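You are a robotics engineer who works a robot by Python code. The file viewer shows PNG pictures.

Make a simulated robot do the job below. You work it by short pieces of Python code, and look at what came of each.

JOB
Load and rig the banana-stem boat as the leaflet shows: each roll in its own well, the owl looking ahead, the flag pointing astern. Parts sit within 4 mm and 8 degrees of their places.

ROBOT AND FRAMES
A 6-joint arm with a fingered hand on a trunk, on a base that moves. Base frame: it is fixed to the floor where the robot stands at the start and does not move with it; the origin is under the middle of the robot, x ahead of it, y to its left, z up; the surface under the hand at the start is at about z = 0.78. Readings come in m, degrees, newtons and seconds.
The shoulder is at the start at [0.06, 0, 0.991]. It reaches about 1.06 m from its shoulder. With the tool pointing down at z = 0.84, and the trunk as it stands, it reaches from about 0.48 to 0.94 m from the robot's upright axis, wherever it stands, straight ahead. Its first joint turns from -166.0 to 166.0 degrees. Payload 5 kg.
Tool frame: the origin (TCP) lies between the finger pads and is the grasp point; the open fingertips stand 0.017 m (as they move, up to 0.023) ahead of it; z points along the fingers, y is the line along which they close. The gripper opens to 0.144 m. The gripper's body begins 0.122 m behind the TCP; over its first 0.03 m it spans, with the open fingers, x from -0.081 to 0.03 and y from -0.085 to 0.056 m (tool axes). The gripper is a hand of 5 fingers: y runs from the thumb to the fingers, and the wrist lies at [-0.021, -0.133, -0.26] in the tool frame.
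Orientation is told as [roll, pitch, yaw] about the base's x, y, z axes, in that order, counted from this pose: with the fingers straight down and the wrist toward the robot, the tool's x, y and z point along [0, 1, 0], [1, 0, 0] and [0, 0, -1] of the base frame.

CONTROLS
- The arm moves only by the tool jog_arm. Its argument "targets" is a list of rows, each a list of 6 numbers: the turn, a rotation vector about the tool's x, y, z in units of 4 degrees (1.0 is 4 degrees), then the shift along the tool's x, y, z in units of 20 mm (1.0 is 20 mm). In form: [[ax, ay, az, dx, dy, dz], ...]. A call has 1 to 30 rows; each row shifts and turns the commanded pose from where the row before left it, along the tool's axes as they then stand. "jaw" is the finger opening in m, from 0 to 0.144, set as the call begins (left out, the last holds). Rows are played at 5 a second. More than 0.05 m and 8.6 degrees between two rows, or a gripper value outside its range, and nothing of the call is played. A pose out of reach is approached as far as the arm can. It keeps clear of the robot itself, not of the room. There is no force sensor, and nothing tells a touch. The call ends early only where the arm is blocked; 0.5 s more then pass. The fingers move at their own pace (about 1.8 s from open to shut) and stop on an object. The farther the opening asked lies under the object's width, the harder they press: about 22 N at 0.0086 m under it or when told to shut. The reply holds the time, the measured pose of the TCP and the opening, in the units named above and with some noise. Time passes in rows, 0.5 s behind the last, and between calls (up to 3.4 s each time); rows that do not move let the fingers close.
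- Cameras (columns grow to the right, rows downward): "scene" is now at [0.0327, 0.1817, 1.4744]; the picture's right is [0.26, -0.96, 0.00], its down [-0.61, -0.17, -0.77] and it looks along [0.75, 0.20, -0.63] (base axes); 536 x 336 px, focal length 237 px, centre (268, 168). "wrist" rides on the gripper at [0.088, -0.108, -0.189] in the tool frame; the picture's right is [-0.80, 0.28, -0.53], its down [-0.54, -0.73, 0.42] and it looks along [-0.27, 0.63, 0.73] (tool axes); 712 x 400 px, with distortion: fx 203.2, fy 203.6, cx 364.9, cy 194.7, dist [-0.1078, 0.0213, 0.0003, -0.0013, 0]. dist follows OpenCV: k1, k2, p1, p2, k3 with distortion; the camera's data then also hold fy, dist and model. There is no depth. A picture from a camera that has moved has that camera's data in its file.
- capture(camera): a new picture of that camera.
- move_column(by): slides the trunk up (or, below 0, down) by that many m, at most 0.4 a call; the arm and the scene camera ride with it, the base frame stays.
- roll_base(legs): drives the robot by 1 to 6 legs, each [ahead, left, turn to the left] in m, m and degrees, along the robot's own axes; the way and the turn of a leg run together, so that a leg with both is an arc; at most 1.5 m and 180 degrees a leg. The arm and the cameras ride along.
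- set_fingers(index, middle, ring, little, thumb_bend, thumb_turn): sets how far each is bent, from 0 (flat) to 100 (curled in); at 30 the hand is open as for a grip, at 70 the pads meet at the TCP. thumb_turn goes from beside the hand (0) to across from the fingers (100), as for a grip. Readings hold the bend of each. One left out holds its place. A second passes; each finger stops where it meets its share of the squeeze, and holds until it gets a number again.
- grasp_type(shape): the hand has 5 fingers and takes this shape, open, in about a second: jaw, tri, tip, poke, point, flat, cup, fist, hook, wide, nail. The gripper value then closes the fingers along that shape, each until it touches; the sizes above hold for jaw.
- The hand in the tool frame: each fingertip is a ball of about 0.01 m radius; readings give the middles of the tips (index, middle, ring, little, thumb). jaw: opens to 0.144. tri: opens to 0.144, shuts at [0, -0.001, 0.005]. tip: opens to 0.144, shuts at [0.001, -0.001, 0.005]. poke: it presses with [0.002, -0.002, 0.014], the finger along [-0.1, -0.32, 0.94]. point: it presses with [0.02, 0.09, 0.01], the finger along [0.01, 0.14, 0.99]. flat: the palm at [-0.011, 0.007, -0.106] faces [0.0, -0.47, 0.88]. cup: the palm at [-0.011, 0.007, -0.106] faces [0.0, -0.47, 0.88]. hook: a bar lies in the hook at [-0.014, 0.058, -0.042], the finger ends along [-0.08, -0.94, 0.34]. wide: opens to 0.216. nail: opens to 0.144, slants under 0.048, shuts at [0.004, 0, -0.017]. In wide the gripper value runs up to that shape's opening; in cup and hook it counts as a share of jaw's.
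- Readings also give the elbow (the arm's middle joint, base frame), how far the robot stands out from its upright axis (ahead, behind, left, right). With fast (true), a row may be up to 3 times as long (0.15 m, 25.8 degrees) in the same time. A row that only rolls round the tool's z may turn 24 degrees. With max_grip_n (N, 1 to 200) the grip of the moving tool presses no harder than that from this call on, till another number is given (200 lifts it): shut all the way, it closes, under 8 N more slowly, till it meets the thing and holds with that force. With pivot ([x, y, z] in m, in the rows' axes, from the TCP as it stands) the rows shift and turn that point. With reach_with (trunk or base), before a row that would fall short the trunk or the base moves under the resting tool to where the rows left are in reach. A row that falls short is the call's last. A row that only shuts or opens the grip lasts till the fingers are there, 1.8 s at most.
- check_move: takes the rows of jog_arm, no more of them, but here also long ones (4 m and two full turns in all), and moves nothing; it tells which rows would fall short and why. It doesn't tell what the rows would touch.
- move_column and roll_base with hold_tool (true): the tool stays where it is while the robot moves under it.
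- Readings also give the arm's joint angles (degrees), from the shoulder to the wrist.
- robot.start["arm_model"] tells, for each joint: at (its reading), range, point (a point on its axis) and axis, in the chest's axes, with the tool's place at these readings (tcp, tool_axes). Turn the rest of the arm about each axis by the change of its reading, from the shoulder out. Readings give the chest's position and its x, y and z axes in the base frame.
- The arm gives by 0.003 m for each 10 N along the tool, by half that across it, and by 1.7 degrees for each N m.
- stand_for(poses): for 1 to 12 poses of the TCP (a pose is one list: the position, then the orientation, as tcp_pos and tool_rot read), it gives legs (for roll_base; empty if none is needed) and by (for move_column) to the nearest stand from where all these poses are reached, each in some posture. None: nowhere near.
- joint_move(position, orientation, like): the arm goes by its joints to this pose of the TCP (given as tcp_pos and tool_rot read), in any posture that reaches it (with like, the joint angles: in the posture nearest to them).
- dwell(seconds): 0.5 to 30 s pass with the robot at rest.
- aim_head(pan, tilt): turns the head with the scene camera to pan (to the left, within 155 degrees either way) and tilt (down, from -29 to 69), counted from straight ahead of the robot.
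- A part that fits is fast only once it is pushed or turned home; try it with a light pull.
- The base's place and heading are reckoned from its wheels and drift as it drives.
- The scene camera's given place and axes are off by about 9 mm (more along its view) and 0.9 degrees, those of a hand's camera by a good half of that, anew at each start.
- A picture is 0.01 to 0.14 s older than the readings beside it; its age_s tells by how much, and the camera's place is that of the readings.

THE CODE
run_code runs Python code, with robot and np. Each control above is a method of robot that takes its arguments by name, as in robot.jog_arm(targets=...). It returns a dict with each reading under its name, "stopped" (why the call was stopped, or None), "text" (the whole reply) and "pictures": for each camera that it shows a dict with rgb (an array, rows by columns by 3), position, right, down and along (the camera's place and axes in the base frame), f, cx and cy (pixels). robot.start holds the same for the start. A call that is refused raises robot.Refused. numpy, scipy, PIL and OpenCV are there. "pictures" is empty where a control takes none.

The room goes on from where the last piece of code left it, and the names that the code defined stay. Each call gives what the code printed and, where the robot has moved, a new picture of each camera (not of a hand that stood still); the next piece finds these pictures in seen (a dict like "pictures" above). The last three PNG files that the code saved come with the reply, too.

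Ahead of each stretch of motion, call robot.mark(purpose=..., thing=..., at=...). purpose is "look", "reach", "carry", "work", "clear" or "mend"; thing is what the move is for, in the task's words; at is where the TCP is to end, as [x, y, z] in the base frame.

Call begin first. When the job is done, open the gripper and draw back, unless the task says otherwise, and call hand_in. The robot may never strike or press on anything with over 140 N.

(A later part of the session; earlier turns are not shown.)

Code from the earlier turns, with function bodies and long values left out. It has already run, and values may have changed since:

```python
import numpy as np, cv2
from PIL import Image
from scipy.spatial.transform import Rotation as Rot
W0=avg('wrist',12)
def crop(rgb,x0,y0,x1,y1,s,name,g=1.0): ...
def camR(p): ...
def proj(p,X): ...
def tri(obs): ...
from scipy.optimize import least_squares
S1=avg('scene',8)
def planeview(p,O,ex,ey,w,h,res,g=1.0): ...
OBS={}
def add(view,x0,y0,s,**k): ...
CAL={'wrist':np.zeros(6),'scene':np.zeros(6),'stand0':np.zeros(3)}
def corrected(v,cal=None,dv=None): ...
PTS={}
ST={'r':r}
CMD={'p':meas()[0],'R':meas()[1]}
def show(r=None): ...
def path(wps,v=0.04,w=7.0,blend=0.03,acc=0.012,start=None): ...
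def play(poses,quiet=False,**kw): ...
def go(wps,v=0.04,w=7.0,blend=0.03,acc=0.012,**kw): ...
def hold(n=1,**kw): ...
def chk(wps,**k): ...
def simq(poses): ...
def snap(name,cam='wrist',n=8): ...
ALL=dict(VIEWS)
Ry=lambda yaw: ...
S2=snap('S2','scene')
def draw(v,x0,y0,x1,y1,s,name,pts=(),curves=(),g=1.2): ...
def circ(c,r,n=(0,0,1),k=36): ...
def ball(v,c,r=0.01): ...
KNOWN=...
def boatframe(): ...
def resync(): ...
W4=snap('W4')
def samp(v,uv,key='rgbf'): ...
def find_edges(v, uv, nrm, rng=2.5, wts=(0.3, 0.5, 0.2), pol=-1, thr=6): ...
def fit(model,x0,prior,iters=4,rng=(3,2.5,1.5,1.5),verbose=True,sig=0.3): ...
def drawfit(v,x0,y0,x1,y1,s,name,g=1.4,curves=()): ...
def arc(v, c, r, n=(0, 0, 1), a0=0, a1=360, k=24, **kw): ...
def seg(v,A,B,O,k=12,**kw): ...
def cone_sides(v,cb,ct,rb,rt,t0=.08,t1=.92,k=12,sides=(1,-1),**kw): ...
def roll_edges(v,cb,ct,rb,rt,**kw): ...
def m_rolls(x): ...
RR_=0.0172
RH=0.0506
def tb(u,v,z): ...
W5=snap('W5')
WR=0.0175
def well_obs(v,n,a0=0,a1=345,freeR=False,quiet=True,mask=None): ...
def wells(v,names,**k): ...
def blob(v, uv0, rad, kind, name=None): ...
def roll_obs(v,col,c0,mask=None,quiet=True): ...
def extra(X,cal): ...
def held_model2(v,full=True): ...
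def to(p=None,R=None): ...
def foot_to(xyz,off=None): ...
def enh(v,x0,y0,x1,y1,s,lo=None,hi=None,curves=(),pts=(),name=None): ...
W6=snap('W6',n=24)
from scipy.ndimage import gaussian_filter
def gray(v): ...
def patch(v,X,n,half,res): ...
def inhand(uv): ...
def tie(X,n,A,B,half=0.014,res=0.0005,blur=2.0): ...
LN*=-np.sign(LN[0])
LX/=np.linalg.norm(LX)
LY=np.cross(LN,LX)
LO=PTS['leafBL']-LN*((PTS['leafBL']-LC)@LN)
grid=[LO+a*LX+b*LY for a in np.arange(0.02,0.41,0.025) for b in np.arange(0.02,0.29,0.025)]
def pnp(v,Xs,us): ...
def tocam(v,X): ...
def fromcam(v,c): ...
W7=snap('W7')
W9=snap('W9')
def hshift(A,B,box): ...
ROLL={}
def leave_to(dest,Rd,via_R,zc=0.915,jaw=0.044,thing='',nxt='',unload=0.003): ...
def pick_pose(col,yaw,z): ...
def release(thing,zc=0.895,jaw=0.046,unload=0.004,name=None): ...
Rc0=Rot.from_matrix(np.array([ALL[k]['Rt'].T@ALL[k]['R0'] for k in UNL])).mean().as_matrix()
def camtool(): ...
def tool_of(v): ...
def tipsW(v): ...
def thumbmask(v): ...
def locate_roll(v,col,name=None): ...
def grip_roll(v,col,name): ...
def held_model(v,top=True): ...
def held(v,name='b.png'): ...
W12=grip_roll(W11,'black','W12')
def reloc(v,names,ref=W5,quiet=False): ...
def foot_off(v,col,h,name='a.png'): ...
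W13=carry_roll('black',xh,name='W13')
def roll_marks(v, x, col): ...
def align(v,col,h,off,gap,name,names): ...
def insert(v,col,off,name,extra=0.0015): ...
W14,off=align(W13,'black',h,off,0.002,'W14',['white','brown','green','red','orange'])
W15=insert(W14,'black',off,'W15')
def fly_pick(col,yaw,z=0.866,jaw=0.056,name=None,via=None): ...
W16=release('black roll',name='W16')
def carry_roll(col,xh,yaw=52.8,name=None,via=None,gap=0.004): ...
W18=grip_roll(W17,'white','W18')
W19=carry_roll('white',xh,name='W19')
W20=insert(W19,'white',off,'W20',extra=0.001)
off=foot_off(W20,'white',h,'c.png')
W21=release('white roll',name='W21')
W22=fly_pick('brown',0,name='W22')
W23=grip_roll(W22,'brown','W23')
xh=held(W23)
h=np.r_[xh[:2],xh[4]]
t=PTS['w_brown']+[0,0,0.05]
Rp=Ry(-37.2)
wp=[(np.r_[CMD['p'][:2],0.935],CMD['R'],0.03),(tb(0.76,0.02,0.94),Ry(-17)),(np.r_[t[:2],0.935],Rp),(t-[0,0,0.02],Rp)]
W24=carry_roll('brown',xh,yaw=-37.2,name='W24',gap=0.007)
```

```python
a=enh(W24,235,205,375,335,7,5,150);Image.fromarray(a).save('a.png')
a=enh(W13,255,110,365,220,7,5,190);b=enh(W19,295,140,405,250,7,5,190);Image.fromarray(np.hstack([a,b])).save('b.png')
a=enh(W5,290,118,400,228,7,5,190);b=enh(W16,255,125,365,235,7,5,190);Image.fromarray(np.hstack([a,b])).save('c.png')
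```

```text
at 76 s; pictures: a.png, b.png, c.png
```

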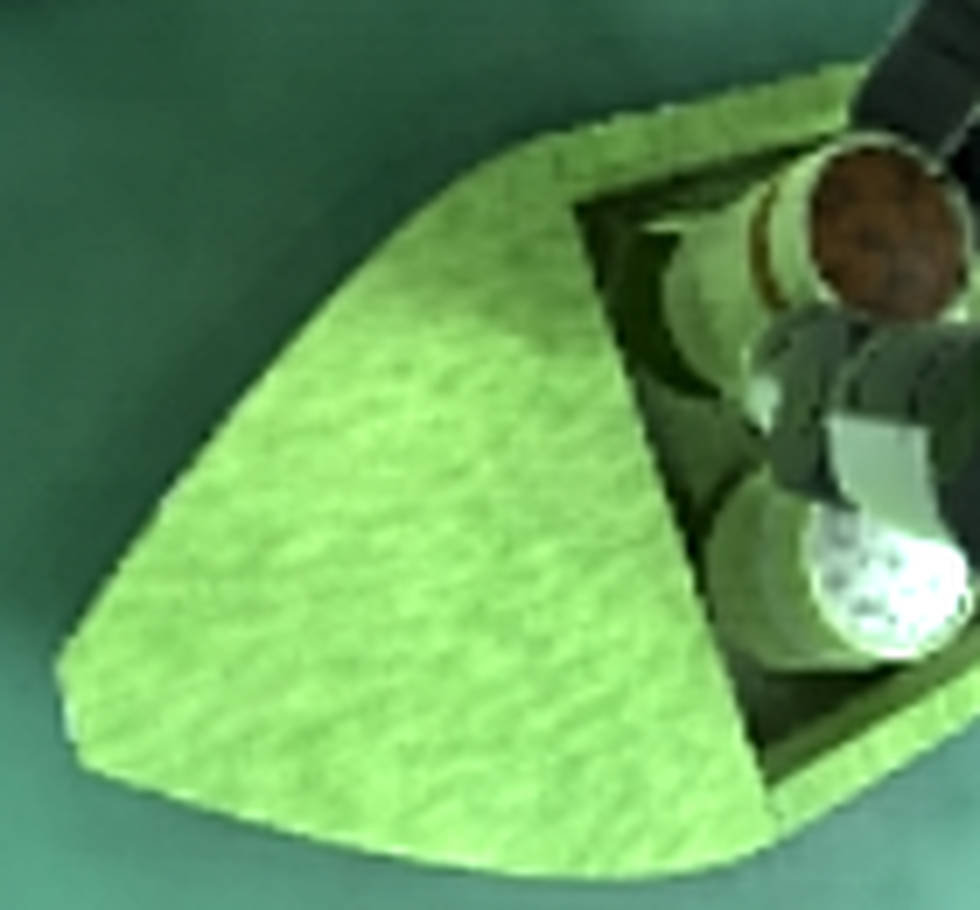

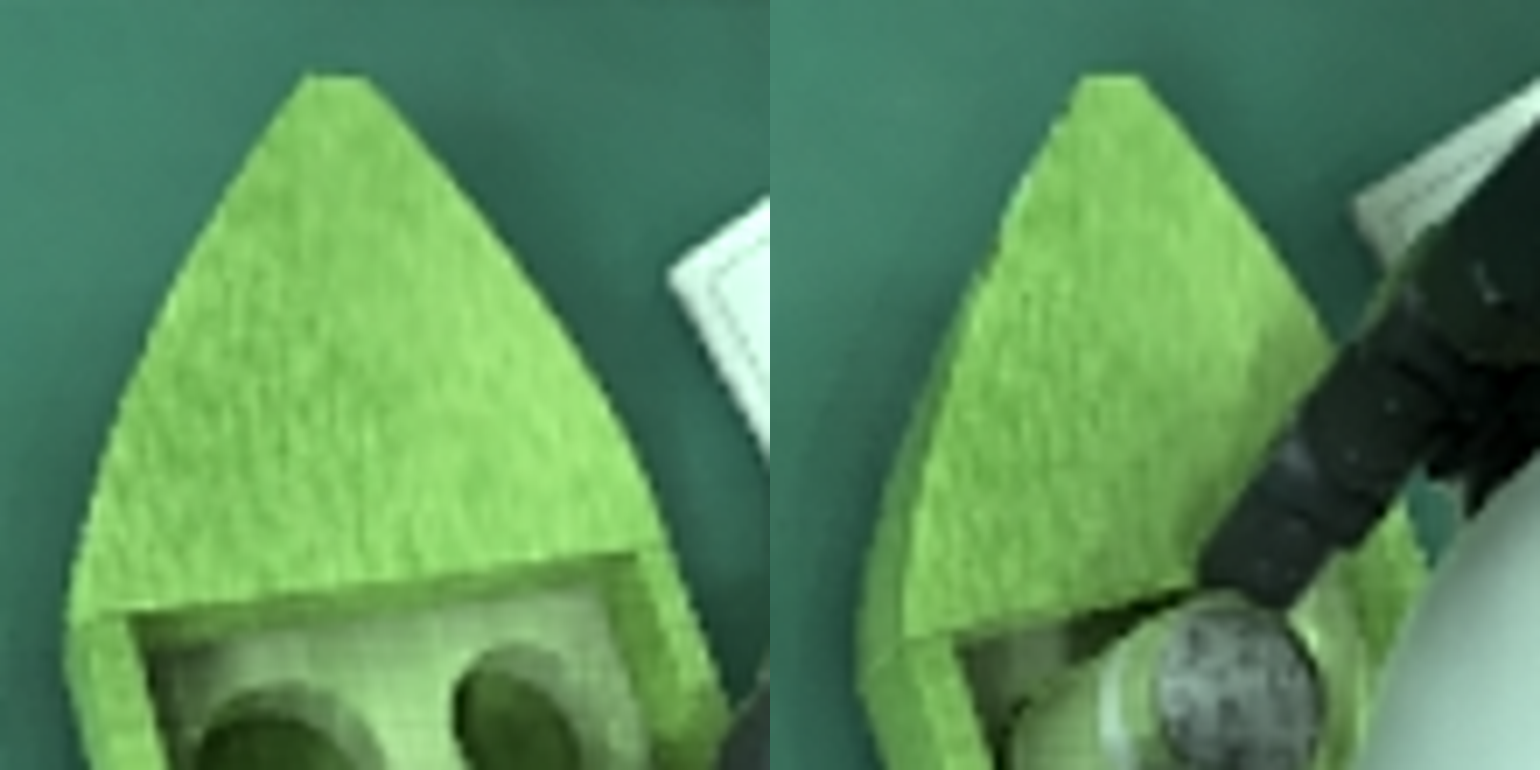

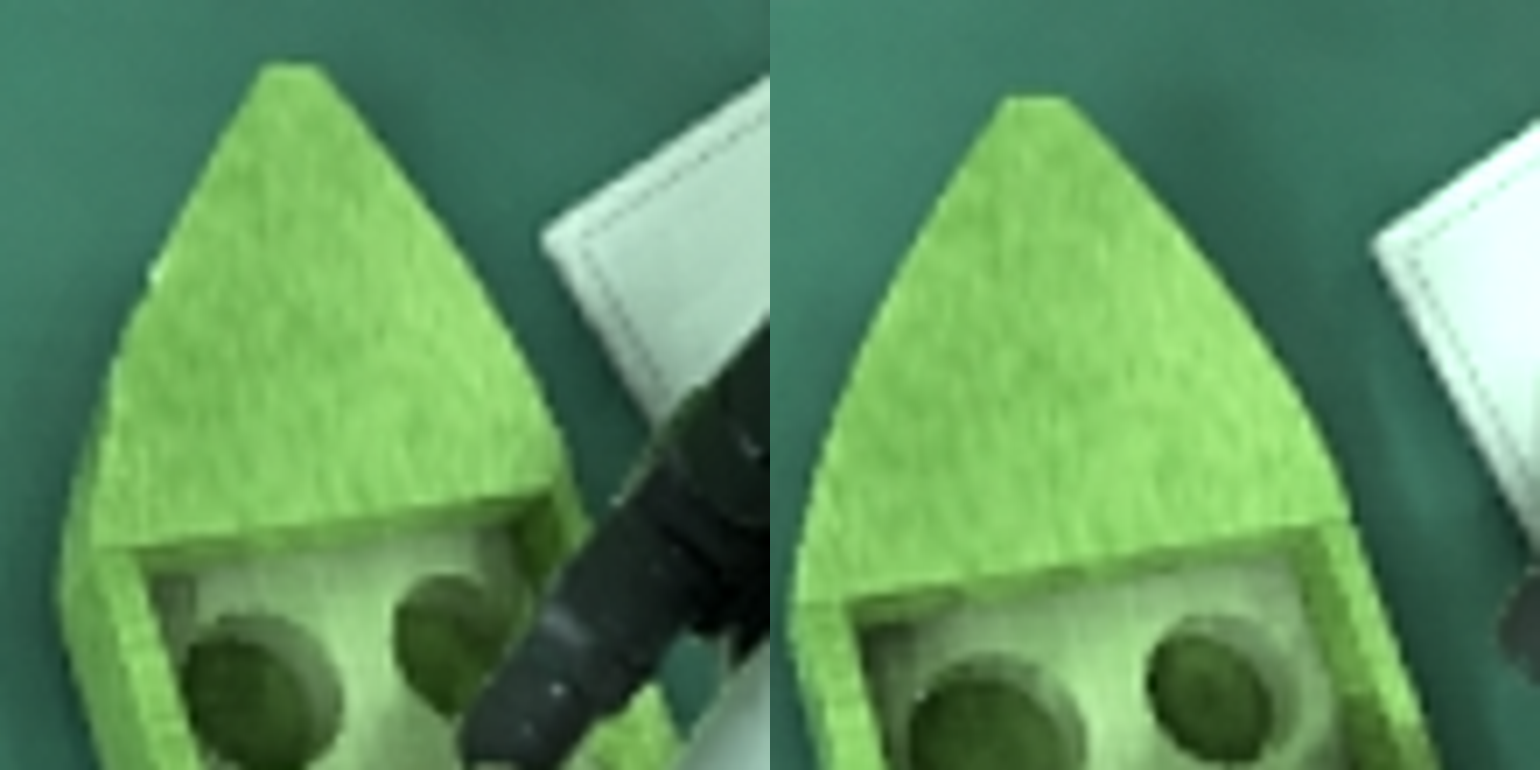

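```python
add('W24',235,205,7,stP=(55,668),stS=(80,764),gPA=(572,207),gSA=(767,791))
add('W13',255,110,7,stS=(306,76),stP=(364,77),gPA=(638,551),gSA=(128,614),leafBL=(666,272))
add('W19',295-110,140,7,stS=(1084,75),stP=(1138,76),gSA=(950,633))
add('W5',290,118,7,stS=(265,64),stP=(318,64),gPA=(553,487),gSA=(133,550),leafBL=(540,238))
add('W16',255-110,125,7,stS=(1007,97),stP=(1064,98),gPA=(1318,526),gSA=(845,600),leafBL=(1369,244))
add('W24',0,0,2,leafBL=(427,403),tabBL=(43,112))
for n in ('stS','stP','gPA','gSA','leafBL'):
    o=[(ALL[k],*uv) for k,uv in OBS[n].items() if k!='W24' and k[0]=='W'];X,e=tri(o);print(n,X,'W24 pred-obs',(proj(W24,X)[0]-OBS[n]['W24']).round(1),'all',tri(o+[(W24,*OBS[n]['W24'])]))
print(W24['Rt'].T@(W24['pos0']-W24['tcp']),np.degrees(Rot.from_matrix((W24['Rt'].T@W24['R0'])@Rc0.T).as_rotvec()))
draw(W24,190,100,430,215,6,'a.png',pts=[PTS[n] for n in PTS if n[:2]=='l_' or n[:4]=='leaf']);
```

```text
stS [0.5787 0.6935 0.856 ] W24 pred-obs [9.7 1.2] all (array([0.5815, 0.6988, 0.8503]), [array([0.63, 0.23]), array([-1.16, -0.26]), array([-0.14,  0.42]), array([ 0.24, -0.9 ]), array([ 1.15, -0.97])])
stP [0.5891 0.6928 0.8591] W24 pred-obs [13.   0.6] all (array([0.593 , 0.6998, 0.8519]), [array([0.8 , 0.33]), array([-1.27, -0.66]), array([-0.55,  0.57]), array([ 0.05, -1.15]), array([ 1.94, -2.12])])
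gPA [0.6486 0.6126 0.8223] W24 pred-obs [ 2.7 -4.1] all (array([0.6484, 0.6139, 0.8206]), [array([-0.58,  0.01]), array([-0.55, -0.1 ]), array([-1.36,  0.61]), array([-0.38, -1.  ]), array([ 1.26, -3.43])])
gSA [0.5463 0.5985 0.824 ] W24 pred-obs [ 5.5 -0.7] all (array([0.5478, 0.601 , 0.8182]), [array([0.67, 0.35]), array([-1.26, -0.64]), array([-0.32,  0.2 ]), array([-0.2 , -0.63]), array([ 0.83, -1.46])])
leafBL [0.7023 0.7152 0.7886] W24 pred-obs [6.  1.1] all (array([0.7058, 0.72  , 0.7837]), [array([1.58, 1.39]), array([-0.28, -0.72]), array([ 0.25, -0.15]), array([-0.2 , -1.04]), array([1.51, 0.11])])
[ 0.0896 -0.1079 -0.1881] [ 0.0069 -0.0194  0.0447]
at 76 s; pictures: a.png
```

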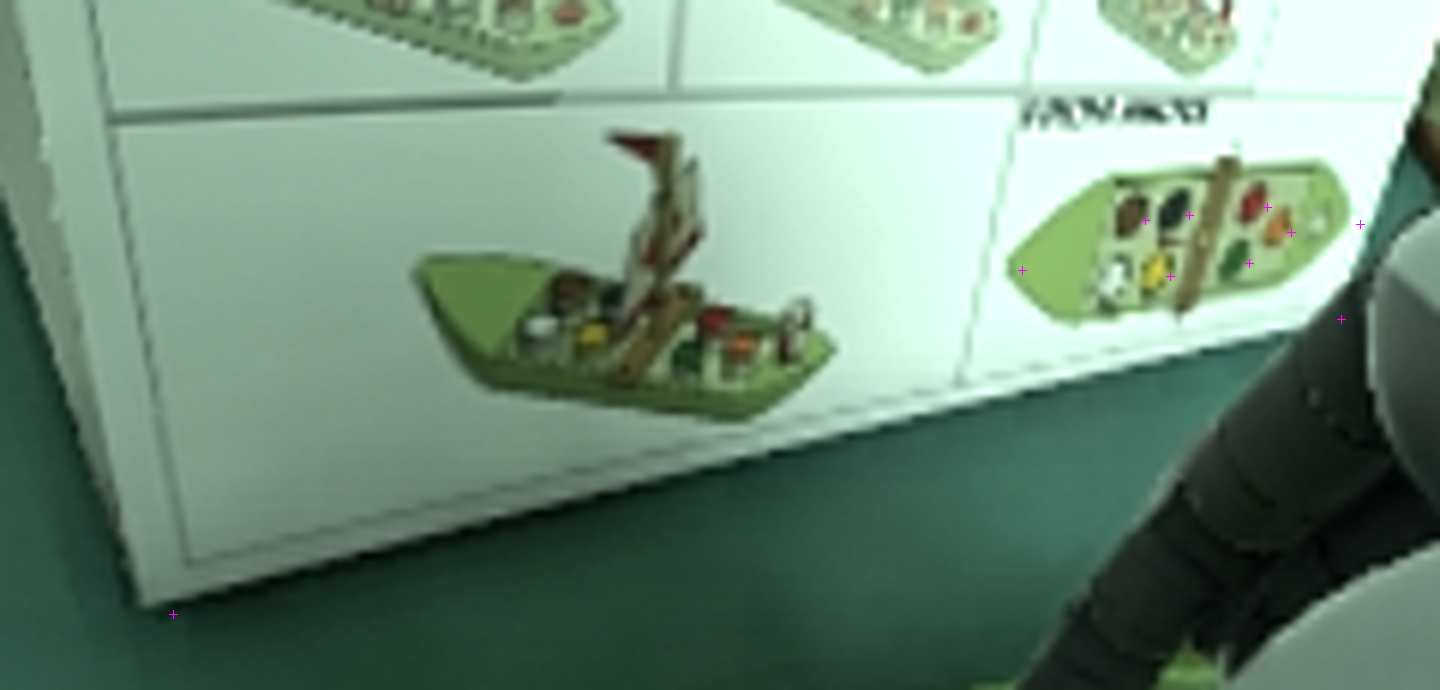

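```python
def tie(X,n,A,B,half=0.014,res=0.0005,blur=2.0,m=24,mincc=0.85,evmin=0.35):
    pa,a,b,ua=patch(A,X,n,half,res);pb,_,_,ub=patch(B,X,n,half+m*res,res)
    if pa is None or pb is None: return None
    ub=ub.reshape(pb.shape+(2,))[m-4:-m+4,m-4:-m+4].reshape(-1,2)
    if (A['cam']=='wrist' and inhand(ua).any()) or (B['cam']=='wrist' and inhand(ub).any()): return None
    f=lambda p:(gaussian_filter(p,blur)-gaussian_filter(p,blur*5)).astype(np.float32)
    pa,pb=f(pa),f(pb)
    gy,gx=np.gradient(pa);ev=np.linalg.eigvalsh(np.array([[(gx*gx).mean(),(gx*gy).mean()],[(gx*gy).mean(),(gy*gy).mean()]]))
    if ev[0]<evmin: return None
    _,_,_,loc=cv2.minMaxLoc(cv2.matchTemplate(pb,pa,cv2.TM_CCOEFF_NORMED));M=np.array([[1,0,loc[0]],[0,1,loc[1]]],np.float32)
    try: cc,M=cv2.findTransformECC(pa,pb,M,cv2.MOTION_TRANSLATION,(3,60,1e-5),None,1)
    except cv2.error: return None
    if cc<mincc: return None
    return proj(B,X+(M[0,2]-m)*res*a+(M[1,2]-m)*res*b)[0],cc
def leaf_ties(views):
    for n in [n for n in OBS if n[:2]=='t_']: del OBS[n];PTS.pop(n,None)
    grid=[LO+a*LX+b*LY for a in np.arange(0.02,0.41,0.022) for b in np.arange(0.02,0.29,0.022)]
    for i,X in enumerate(grid):
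        vis=[]
        for k in views:
            v=ALL[k];uv=proj(v,[X,X+0.015*LX,X+0.015*LY,X-0.015*LX,X-0.015*LY])
            c=(X-v['position'])@camR(v)
            if c[2]>0.05 and np.hypot(*c[:2])/c[2]<1.75 and uv.min()>3 and uv[:,0].max()<v['rgbf'].shape[1]-3 and uv[:,1].max()<v['rgbf'].shape[0]-3 and not(v['cam']=='wrist' and inhand(uv).any()):
                vis.append((np.linalg.svd(uv[1:3]-uv[0])[1][1],k))
        if len(vis)<2: continue
        ref=max(vis)[1];o={ref:tuple(proj(ALL[ref],X)[0])}
        for _,k in vis:
            if k!=ref:
                t=tie(X,LN,ALL[ref],ALL[k],blur=3.0,evmin=0.2)
                if t: o[k]=tuple(t[0])
        if len(o)>=2: OBS['t_%d'%i]=o;PTS['t_%d'%i]=X.copy()
def ba2(views,iters=8,verbose=True,sp=0.0008,sr=0.1,known=True):
    vn=list(views);names=[n for n in OBS if sum(k in vn for k in OBS[n])>=2]
    for n in names:
        if n not in PTS: PTS[n]=tri([(ALL[k],*uv) for k,uv in OBS[n].items() if k in vn])[0]
    o=15+6*len(vn);x=np.r_[CAL['wrist'],CAL['scene'],CAL['stand0'],np.concatenate([ALL[k].get('dv',np.zeros(6)) for k in vn]),np.concatenate([PTS[n] for n in names])];N=len(x)
    byv={k:(np.array([i for i,n in enumerate(names) if k in OBS[n]],int),np.array([OBS[n][k] for n in names if k in OBS[n]]).reshape(-1,2)) for k in vn}
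    sg=np.array([0.15 if n[:2] in('w_','m_') else 0.3 if n[:2] in('t_','th') or n=='hole' else 0.6 for n in names])
    cal=lambda x:{'wrist':x[:6],'scene':x[6:12],'stand0':x[12:15]}
    for it in range(iters):
        H=np.zeros((N,N));g=np.zeros(N);X=x[o:].reshape(-1,3);D={}
        def acc(idx,J,r): H[np.ix_(idx,idx)]+=J.T@J;g[idx]+=J.T@r
        for j,k in enumerate(vn):
            idx,uv=byv[k];v=ALL[k];cols=list(range(15))+list(range(15+6*j,21+6*j))
            w6=np.r_[[1/np.radians(sr)]*3,[1/sp]*3];acc(cols[15:],np.diag(w6),w6*x[cols[15:]])
            if not len(idx): continue
            F=lambda x,X:proj(corrected(v,cal(x),x[15+6*j:21+6*j]),X[idx]);u=F(x,X);e=u-uv;D[k]=(idx,e)
            Jc=[]
            for c in cols: y=x.copy();y[c]+=1e-6;Jc.append((F(y,X)-u)/1e-6)
            Jc=np.stack(Jc,-1);Jp=np.stack([(F(x,X+1e-6*np.eye(3)[a])-u)/1e-6 for a in range(3)],-1)
            s=sg[idx]*(1.5 if v['stand']==0 else 1);wt=1/s/np.sqrt(1+(np.linalg.norm(e,axis=1)/s/2.5)**2*(it>1))
            for a,i in enumerate(idx): acc(cols+[o+3*i,o+3*i+1,o+3*i+2],np.c_[Jc[a],Jp[a]]*wt[a],e[a]*wt[a])
        w15=1/np.r_[[np.radians(.5)]*3,[.004]*3,[np.radians(.8)]*3,[.007]*3,.005,.005,np.radians(.5)];acc(list(range(15)),np.diag(w15),w15*x[:15])
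        for grp,s in (([n for n in names if n[:2]=='w_' or n=='hole'],0.0002),([n for n in names if n[:2]=='m_'],0.0002),([n for n in names if n[:2]=='r_'],0.001),([n for n in names if n in('th0','th1','th2')],0.0003)):
            if len(grp)>1: ii=[o+3*names.index(n)+2 for n in grp];J=(np.eye(len(ii))-1/len(ii))/s;acc(ii,J,J@x[ii])
        li=[i for i,n in enumerate(names) if n[:2] in('t_','l_')];Lp=X[li];c=Lp.mean(0);Vt=np.linalg.svd(Lp-c,full_matrices=False)[2];n_=Vt[2]
        B=np.c_[np.ones(len(li)),(Lp-c)@Vt[:2].T];Pm=(np.eye(len(li))-B@np.linalg.pinv(B))/0.0001
        acc([o+3*i+a for i in li for a in range(3)],np.kron(Pm,n_[None,:]),Pm@((Lp-c)@n_))
        if known:
            for k,P3,uv,s in KNOWN:
                F=lambda x:(proj(corrected(ALL[k],cal(x)),P3)[0]-uv)/s/1.5;r=F(x);acc(list(range(12)),np.stack([(F(x+1e-6*np.eye(N)[c])-r)/1e-6 for c in range(12)],-1),r)
        H[np.diag_indices(N)]+=1e2;x=x-np.linalg.solve(H,g)
    sd=np.sqrt(np.diag(np.linalg.inv(H)));CAL.update({k:v.copy() for k,v in cal(x).items()})
    for j,k in enumerate(vn): ALL[k]['dv']=x[15+6*j:21+6*j].copy()
    for k in ALL: ALL[k].update(corrected(ALL[k],None,ALL[k]['dv'] if k in vn else None))
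    for n,X in zip(names,x[o:].reshape(-1,3)): PTS[n]=X.copy()
    global LN,LX,LY,LO,grid
    LN=n_*-np.sign(n_[0]);LX=np.cross([0,0,1],LN);LX/=np.linalg.norm(LX);LY=np.cross(LN,LX);LO=PTS['leafBL']-LN*((PTS['leafBL']-c)@LN)
    grid=[LO+a*LX+b*LY for a in np.arange(0.02,0.41,0.025) for b in np.arange(0.02,0.29,0.025)]
    if verbose:
        for c,i in (('wrist',0),('scene',6)): print(c,np.degrees(CAL[c][:3]).round(2),(CAL[c][3:]*1e3).round(1),'+-',np.degrees(sd[i:i+3]).round(2),(sd[i+3:i+6]*1e3).round(1))
        for k,(idx,e) in D.items(): print(k,len(idx),'med %.2f'%np.median(np.abs(e)),np.degrees(ALL[k]['dv'][:3]).round(2),(ALL[k]['dv'][3:]*1e3).round(1),[(names[i],ee.round(1).tolist()) for i,ee in zip(idx,e) if np.abs(ee).max()>1.0][:8])
        for i,n in enumerate(names):
            if n[:2] not in('t_','l_','r_'): print('%9s'%n,PTS[n],(sd[o+3*i:o+3*i+3]*1e3).round(1),len(OBS[n]))
BV=['S0','S1','S2','W0','W1','W2','W3','W5','W10','W13','W16','W19','W21','W24','W11','W12','W17','W22','W23']
for k,cols in dict(W11=['green','white','brown'],W12=['green','white','brown'],W17=['green','white'],W22=['green','orange','brown'],W23=['green']).items():
    for c in cols: roll_obs(ALL[k],c,ROLL[c],mask=thumbmask(ALL[k]))
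for k,c in (('S1','orange'),('S2','orange'),('S2','green'),('S2','brown'),('S1','white')): roll_obs(ALL[k],c,ROLL[c])
for k,ns in dict(W10=['white','brown','green','red','orange'],W16=['white','brown','green','red','orange'],W21=['green','red']).items(): wells(ALL[k],ns)
del OBS['gPA']['W24'],OBS['gSA']['W24']
leaf_ties(['S1','W0','W1','W2','W3','W5','W10','W13','W16','W19','W21','W24']);print(sum(n[:2]=='t_' for n in OBS))
ba2(BV)
```

```text
153
wrist [-0.15  0.04 -0.11] [4.  1.2 4.6] +- [0.07 0.06 0.06] [0.9 0.7 1.3]
scene [ 0.03 -0.21 -0.08] [-10.4   2.6   7.6] +- [0.13 0.11 0.09] [1.6 2.1 1.5]
S0 33 med 0.13 [-0.06 -0.    0.01] [ 0.1 -0.2 -0.2] []
S1 193 med 0.05 [ 0.03  0.   -0.04] [0.  0.1 0. ] []
S2 19 med 0.06 [ 0.01  0.01 -0.02] [-0.1  0.1 -0. ] []
W0 74 med 0.10 [-0.03 -0.07 -0.02] [-0.   0.2 -0.3] [('gSF', [0.3, -1.2])]
W1 145 med 0.05 [ 0.08  0.02 -0.16] [-0.3  0.4 -0.1] [('leafBL', [0.3, 1.7]), ('l_bow', [0.7, 1.0])]
W2 44 med 0.07 [-0.04 -0.02 -0.01] [ 0.7 -0.5 -0.5] []
W3 13 med 0.04 [-0.04  0.05  0.03] [ 0.  -0.6 -0.2] []
W5 50 med 0.03 [-0.1  -0.    0.06] [ 0.6 -0.1 -0.2] []
W10 32 med 0.03 [0.01 0.05 0.04] [-1.1  0.1  0.2] []
W13 52 med 0.04 [-0.04 -0.02 -0.07] [-0.1  0.1 -0.6] []
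W16 37 med 0.03 [0.02 0.02 0.01] [ 0.2  0.4 -0.1] []
W19 38 med 0.02 [0.02 0.03 0.08] [ 0.2  0.1 -0.1] []
W21 27 med 0.04 [ 0.02 -0.05  0.05] [-0.1 -0.1  0.7] []
W24 90 med 0.06 [-0.06 -0.01  0.01] [-0.3 -0.3  0.9] [('t_39', [-10.7, -1.4]), ('t_174', [-7.4, -0.5])]
W11 3 med 0.02 [-0.01  0.02 -0.03] [-0.4 -0.1  0.1] []
W12 3 med 0.02 [-0.03 -0.04 -0.02] [ 0.8 -0.6  0.1] []
W17 2 med 0.02 [0.01 0.04 0.01] [-0.5  0.2 -0.3] []
W22 3 med 0.01 [ 0.04 -0.01  0.01] [0.1 0.4 0.1] []
W23 1 med 0.02 [ 0.04 -0.03  0.02] [0.2 0.5 0.4] []
     hole [0.6171 0.4787 0.803 ] [0.8 0.7 1.6] 4
    w_red [0.6485 0.4305 0.803 ] [0.7 0.6 1.6] 18
  w_green [0.5991 0.4241 0.803 ] [0.6 0.5 1.6] 18
 w_orange [0.6304 0.3777 0.803 ] [0.6 0.6 1.6] 16
  w_black [0.635  0.5334 0.803 ] [0.7 0.7 1.6] 4
 w_yellow [0.5857 0.5276 0.8031] [0.7 0.7 1.6] 4
  w_brown [0.6286 0.5831 0.803 ] [0.7 0.7 1.6] 8
     disc [0.6392 0.3151 0.8382] [1.5 1.4 3.6] 4
   leafBR [0.8281 0.3143 0.7844] [1.  0.9 1.9] 6
   leafBL [0.707  0.7183 0.7838] [1.1 1.  1.9] 7
  w_white [0.5792 0.5767 0.8031] [0.7 0.6 1.6] 13
      th1 [0.8739 0.077  0.794 ] [0.8 0.7 1.7] 7
      th0 [0.8205 0.0639 0.794 ] [0.7 0.7 1.7] 6
  sailtop [ 0.6838 -0.063   0.9074] [1.6 1.6 2.5] 5
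   sailTR [ 0.6971 -0.1158  0.905 ] [1.7 2.1 2.7] 3
   sailBL [0.6679 0.0101 0.7844] [ 8.   2.9 11.3] 4
   trayFL [0.6138 0.0948 0.7942] [1.4 1.2 3.7] 4
   trayFR [ 0.6772 -0.1573  0.7919] [1.8 2.4 3.4] 3
  flagtop [ 0.8043 -0.0781  0.8206] [3.2 2.4 4.1] 3
      th2 [0.7676 0.0517 0.794 ] [0.7 0.7 1.7] 6
   sailTL [ 0.6765 -0.0145  0.9011] [10.5  4.2 11.9] 3
   collar [0.8838 0.0287 0.8065] [1.6 1.3 2.9] 5
  mastfar [0.9265 0.0517 0.833 ] [42.1  6.1 33.2] 4
 mastnear [ 0.7212 -0.0105  0.8065] [11.9  4.1 14.2] 4
      gPA [0.6527 0.615  0.8183] [1.1 1.2 2.1] 5
      gPF [0.6845 0.357  0.819 ] [2.2 2.1 4.8] 3
      gSF [0.5815 0.3436 0.8201] [1.1 1.6 3.8] 3
     dowP [0.6711 0.4849 0.8344] [1.8 2.9 4. ] 3
     dowS [0.5618 0.4717 0.833 ] [0.9 2.2 3.2] 3
      peg [0.6401 0.3156 0.8515] [1.5 1.5 3.9] 3
 m_yellow [0.9125 0.1116 0.8131] [0.8 0.6 1.7] 3
  m_brown [ 0.9151 -0.0494  0.8131] [0.8 0.7 1.7] 6
  m_green [0.9919 0.1515 0.8131] [0.9 0.7 1.7] 7
      stP [0.594  0.6981 0.8529] [0.8 0.8 1.7] 5
      stS [0.583  0.6968 0.8516] [0.8 0.8 1.7] 5
      gSA [0.5495 0.6006 0.821 ] [1.1 1.2 3.1] 4
  m_white [1.0361 0.0573 0.8131] [1.  0.7 1.7] 4
 m_orange [ 1.0142 -0.0344  0.8131] [1.  0.8 1.7] 3
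at 76 s; pictures: none, as the robot has not moved
```

```python
for n in ('t_39','t_174'): OBS[n].pop('W24',None)
leaf_ties(['S1','W0','W1','W2','W3','W5','W10','W13','W16','W19','W21','W24']);ba2(BV,verbose=False);print(CAL)
ZT=PTS['m_yellow'][2]-RH/2
for c in ('green','orange'): ROLL[c]=PTS['m_'+c][:2].copy()
ROLL['red']=fit(lambda x:sum([roll_edges(v,np.r_[x,ZT],np.r_[x,ZT+RH],RR_,RR_) for v in (S1,S2,W0)],[]),PTS['r_red'][:2],[.004,.004],rng=(1.5,1.2,1,1))
def held(v,name='b.png'):
    p,R=tool_of(v);zz=0.5*(p[2]+v['tcp'][2])-ZT
    x=fit(held_model(v),[-.0005,-.001,-.0005,-.001,zz],[.004,.004,.004,.004,.0001],rng=(4,3,1.5,1.5));drawfit(v,320,210,390,280,10,name);return x
for col,g,vs,ns in (('yellow',W4,(W6,W7,W9),['white','green','red','orange']),('black',W12,(W14,W15),['white','brown','green','red','orange']),('white',W18,(W19,W20),['green','red'])):
    x=held(g,None);print(col,'tips mid',g['tips'][[0,4]].mean(0))
    for v in vs: reloc(v,ns,quiet=True);foot_off(v,col,np.r_[x[:2],x[4]],None)
xh=held(W23,'b.png');h=np.r_[xh[:2],xh[4]];off=foot_off(W24,'brown',h)
print(tool_of(W24)[0]-W24['cmd'][0])
```

```text
{'wrist': array([-0.0025,  0.0009, -0.0019,  0.0039,  0.0011,  0.0046]), 'scene': array([ 0.001 , -0.0034, -0.0015, -0.0107,  0.0031,  0.0076]), 'stand0': array([ 0.0029, -0.0005,  0.0016])}
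fit [0.6529 0.0509] sd*1e3 [0.16 0.11] n 181 mad px 0.18
fit [-0.0043 -0.0013 -0.0045 -0.0017  0.0504] sd*1e3 [0.21 0.21 0.22 0.25 0.1 ] n 42 mad px 0.13
yellow tips mid [-0.0001 -0.0034  0.0057]
foot-well base [ 0.3 -2.1 -3.4] tool [-1.5 -1.5  3.4] tcp read - cam [-1.2  1.2  1.6]
foot-well base [ 1.  -0.2 -5.1] tool [-1.   0.5  5.1] tcp read - cam [-1.2  1.3  0.3]
foot-well base [  0.9   0.4 -16.1] tool [-0.5  0.8 16.1] tcp read - cam [-1.4  0.5  1. ]
fit [-0.0037  0.0035 -0.0043  0.0036  0.0509] sd*1e3 [0.17 0.21 0.26 0.25 0.1 ] n 41 mad px 0.15
black tips mid [0.001  0.0021 0.0047]
foot-well base [ 2.4  0.6 -0.5] tool [-1.6  1.9  0.4] tcp read - cam [-0.8  1.   0.7]
foot-well base [  1.    1.4 -16.1] tool [ 0.   1.8 16.1] tcp read - cam [-1.1  1.3  0.8]
fit [-0.001  -0.0009 -0.0015  0.0002  0.0501] sd*1e3 [0.19 0.2  0.22 0.27 0.1 ] n 45 mad px 0.14
white tips mid [ 0.0005 -0.0026  0.0049]
foot-well base [ 0.9 -0.4  1.4] tool [-0.9  0.2 -1.4] tcp read - cam [-1.4  0.8 -0.5]
foot-well base [  1.    1.6 -16.1] tool [ 0.2  2.  16.1] tcp read - cam [-0.2  1.1  1.8]
fit [-0.0014  0.0015 -0.001   0.0008  0.05  ] sd*1e3 [0.2  0.2  0.19 0.22 0.1 ] n 46 mad px 0.17
foot-well base [-1.9 -5.8  5.4] tool [-5.8  2.1 -5.4] tcp read - cam [ 0.5 -0.9  0.6]
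[-0.0004 -0.0016  0.0009]
at 76 s; pictures: b.png, a.png
```

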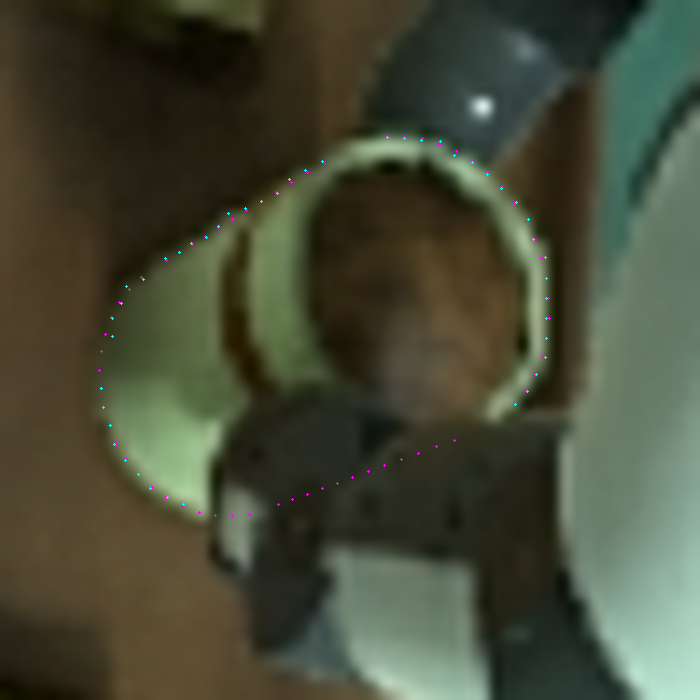

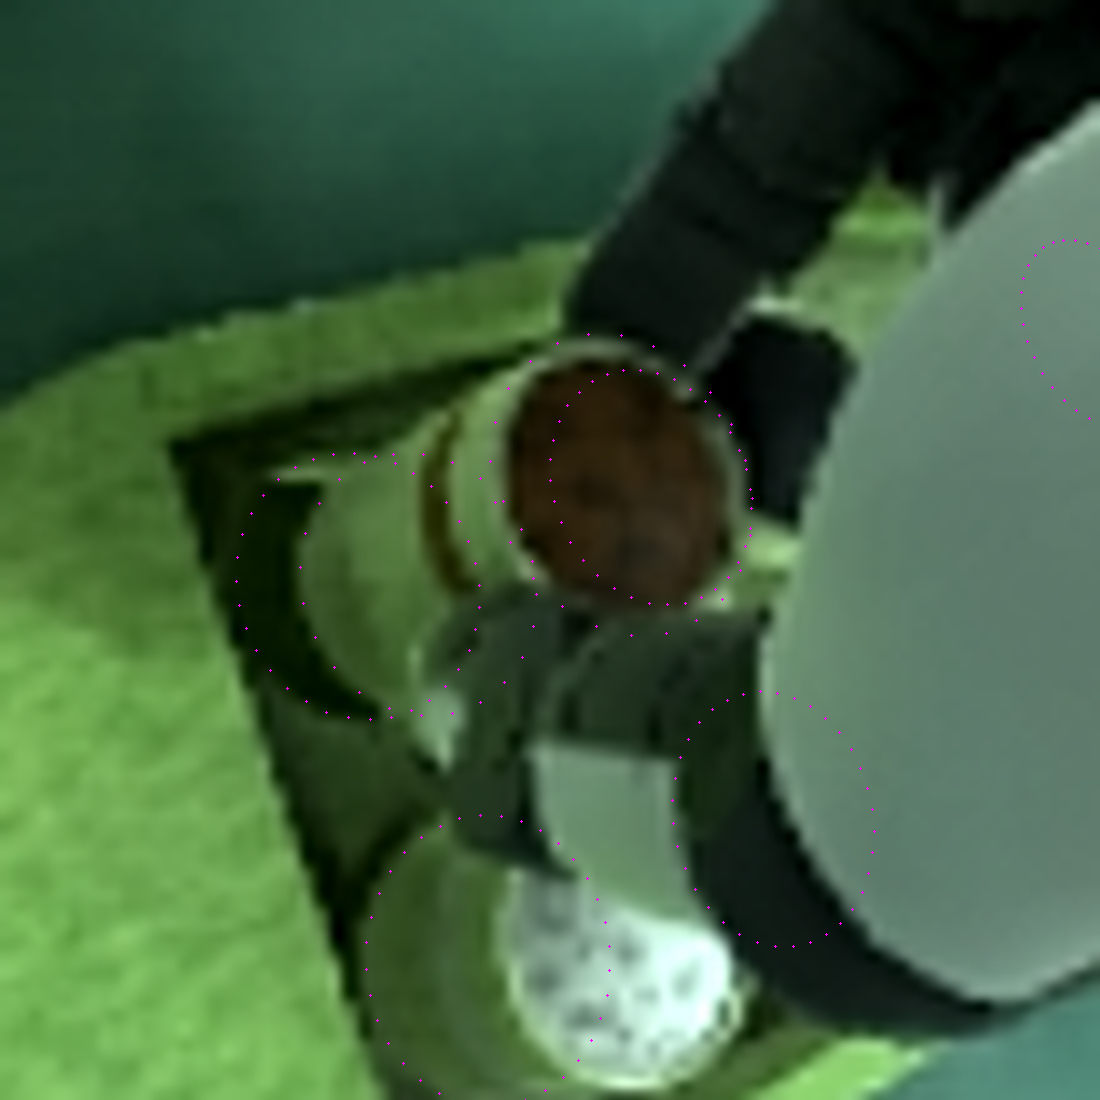

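```python
AIM=np.array([-0.0004,0.0010,0])
def reloc(v,names=(),refs=('W5','W24','W1','W13','W19','W2'),quiet=False,more=()):
    cor=[]
    for n in [n for n in OBS if n[:2]=='t_' and n in PTS]:
        c=(PTS[n]-v['position'])@camR(v)
        if c[2]<0.05 or np.hypot(*c[:2])/c[2]>1.75: continue
        rs=[k for k in OBS[n] if k[0]=='W' and k!=v['name']]
        if not rs: continue
        k=min(rs,key=lambda k:np.linalg.norm(ALL[k]['position']-v['position']))
        t=tie(PTS[n],LN,ALL[k],v,blur=3.0,evmin=0.2,m=16)
        if t: cor.append((PTS[n],t[0],1.))
    cor+=list(more)
    for it in range(2):
        wells(v,names,mask=lambda uv:~inhand(uv))
        c2=cor+[(PTS['w_'+n],np.array(OBS['w_'+n][v['name']]),2.0) for n in names]
        Xs=np.array([c[0] for c in c2]);us=np.array([c[1] for c in c2]);wt=np.array([c[2] for c in c2])
        s=least_squares(lambda d:np.r_[((proj(corrected(v,None,d),Xs)-us)*wt[:,None]).ravel()/0.2,d[:3]/np.radians(.1),d[3:]/.001],np.zeros(6),loss='soft_l1',x_scale=.001)
        v['dv']=s.x;v.update(corrected(v,None,s.x))
    if not quiet: print(v['name'],'ties',len(cor),'med',np.median(np.abs(proj(v,Xs)-us)).round(2),'rot',np.degrees(s.x[:3]).round(2),'shift',(s.x[3:]*1e3).round(1),'well res',(proj(v,Xs[len(cor):])-us[len(cor):]).round(2).tolist() if names else '')
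W25,off=align(W24,'brown',h,off,0.002,'W25',[])
```

```text
t 76.8 tcp [0.6299, 0.5839, 0.8552] rot [-0.1, -0.1, -37.3] w 0.0287 stop None | cmd [0.6292 0.5861 0.854 ] [  0.    0.  -37.2] 
 q [-50.4, 49.6, 0.0, 56.2, -68.2, 103.3, 78.3] tips [[0.0003, 0.0244, 0.0067], [-0.0118, -0.004, -0.0832], [-0.0352, -0.0064, -0.0928], [-0.0516, -0.007, -0.0998], [0.0008, -0.0261, 0.0043]] bend [62.0, 100.0, 100.0, 100.0, 62.0, 100.0] chest [0.1768, -0.0114, 0.9904]
W25 ties 87 med 0.1 rot [ 0.08 -0.04 -0.12] shift [-0.9  2.   1.5] well res 
foot-well base [ 0.7 -0.2  0.8] tool [ 0.2  0.7 -0.8] tcp read - cam [ 0.9 -1.3  1.4]
at 77 s; pictures: scene, wrist, a.png
```

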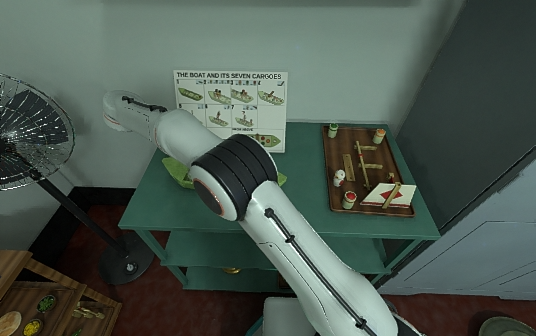

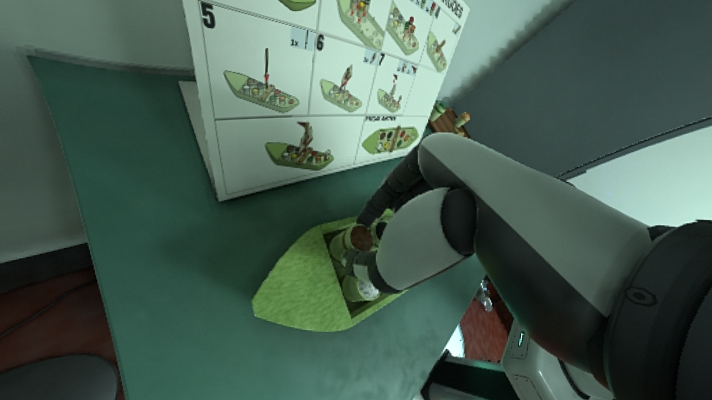

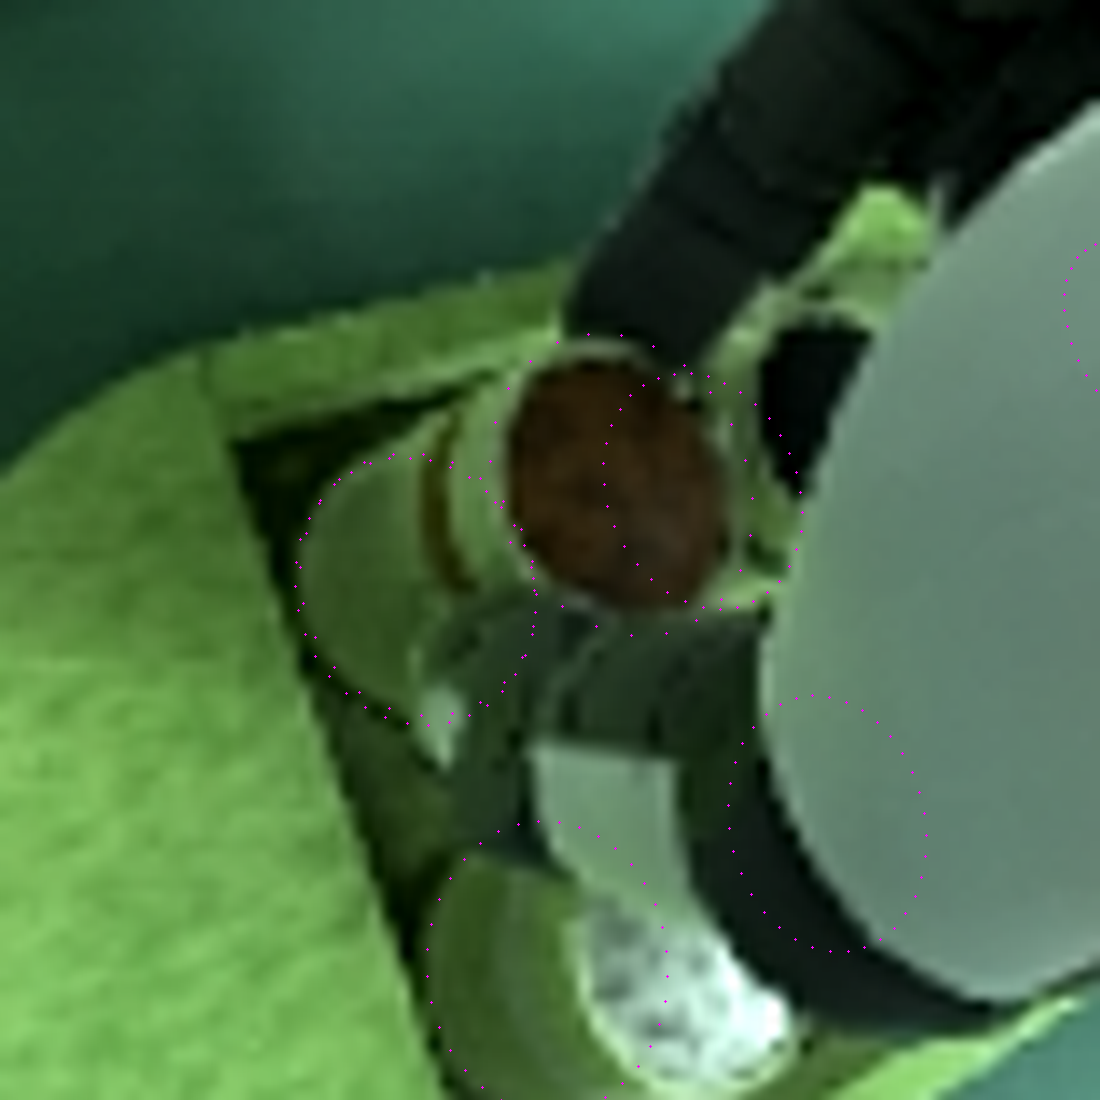

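```python
def insert(v,col,off,name,extra=0.001):
    p,R=tool_of(v);d=-off+R@AIM;d[2]=0
    if np.linalg.norm(d)<0.0005: d*=0
    c=CMD['p'].copy();Rr=CMD['R'];D=off[2]+0.016+extra
    zs=[0.0007,0.0025,0.005,0.009,D-0.0045,D-0.0015,D]
    play([(c+d-[0,0,z],Rr) for z in zs]);return snap(name)
W26=insert(W25,'brown',off,'W26');reloc(W26);off=foot_off(W26,'brown',h,'c.png')
assert off[2]<-0.0142 and W26['tcp'][2]<0.8402
W27=release('brown roll',name='W27')
GOFF=np.array([0.0003,0.0005,0]);TOFF=np.array([-0.002,0.001,0])
W28=fly_pick('orange',0,name='W28');locate_roll(W28,'orange','a.png');crop(W27['rgb'],240,130,460,400,4,'b.png',1.3)
```

```text
t 78.4 tcp [0.6292, 0.5838, 0.839] rot [0.0, -0.1, -37.3] w 0.028 stop None | cmd [0.629  0.5854 0.8362] [  0.    0.  -37.2] 
 q [-50.4, 50.1, 0.0, 57.6, -67.4, 101.2, 80.4] tips [[0.0003, 0.0244, 0.0067], [-0.0118, -0.004, -0.0832], [-0.0352, -0.0064, -0.0928], [-0.0516, -0.007, -0.0998], [-0.0009, -0.0248, 0.0033]] bend [62.0, 100.0, 100.0, 100.0, 62.0, 100.0] chest [0.1767, -0.0115, 0.9905]
W26 ties 76 med 0.1 rot [-0.03  0.06 -0.1 ] shift [ 0.3  0.1 -0.2] well res 
foot-well base [  0.4  -1.1 -14.8] tool [-0.6  0.9 14.8] tcp read - cam [ 0.6 -0.5  0.8]
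t 80.2 tcp [0.6284, 0.5849, 0.8954] rot [-0.1, -0.1, -37.3] w 0.0465 stop None | cmd [0.629  0.5854 0.895 ] [  0.    0.  -37.2] 
 q [-50.6, 48.0, 0.0, 53.3, -70.6, 108.5, 73.3] tips [[-0.0003, 0.0333, 0.006], [-0.0117, -0.0057, -0.0678], [-0.0349, -0.0111, -0.0795], [-0.0515, -0.0115, -0.0883], [-0.0001, -0.034, 0.004]] bend [57.0, 93.0, 95.0, 96.0, 57.0, 100.0] chest [0.1768, -0.0115, 0.9904]
t 86.0 tcp [1.0137, -0.0343, 0.8662] rot [0.0, 0.2, -0.1] w 0.0547 stop None | cmd [ 1.0118 -0.0337  0.866 ] [0. 0. 0.] 
 q [21.5, 38.7, 0.0, 72.8, -3.7, 36.8, -18.4] tips [[0.0001, 0.0385, 0.0064], [-0.0114, -0.0048, -0.0675], [-0.0355, -0.0101, -0.0787], [-0.0523, -0.0122, -0.0878], [-0.0001, -0.0394, 0.0039]] bend [54.0, 93.0, 95.0, 96.0, 55.0, 100.0] chest [0.1782, -0.0129, 0.9912]
fit [ 1.0142 -0.0354] sd*1e3 [0.11 0.1 ] n 57 mad px 0.15
orange [ 1.0142 -0.0354] was [ 1.0143 -0.0344] in tool [ 0.   0.8 77.7] tool [ 1.0135 -0.0354  0.8654]
at 86 s; pictures: scene, wrist, c.png, a.png, b.png
```

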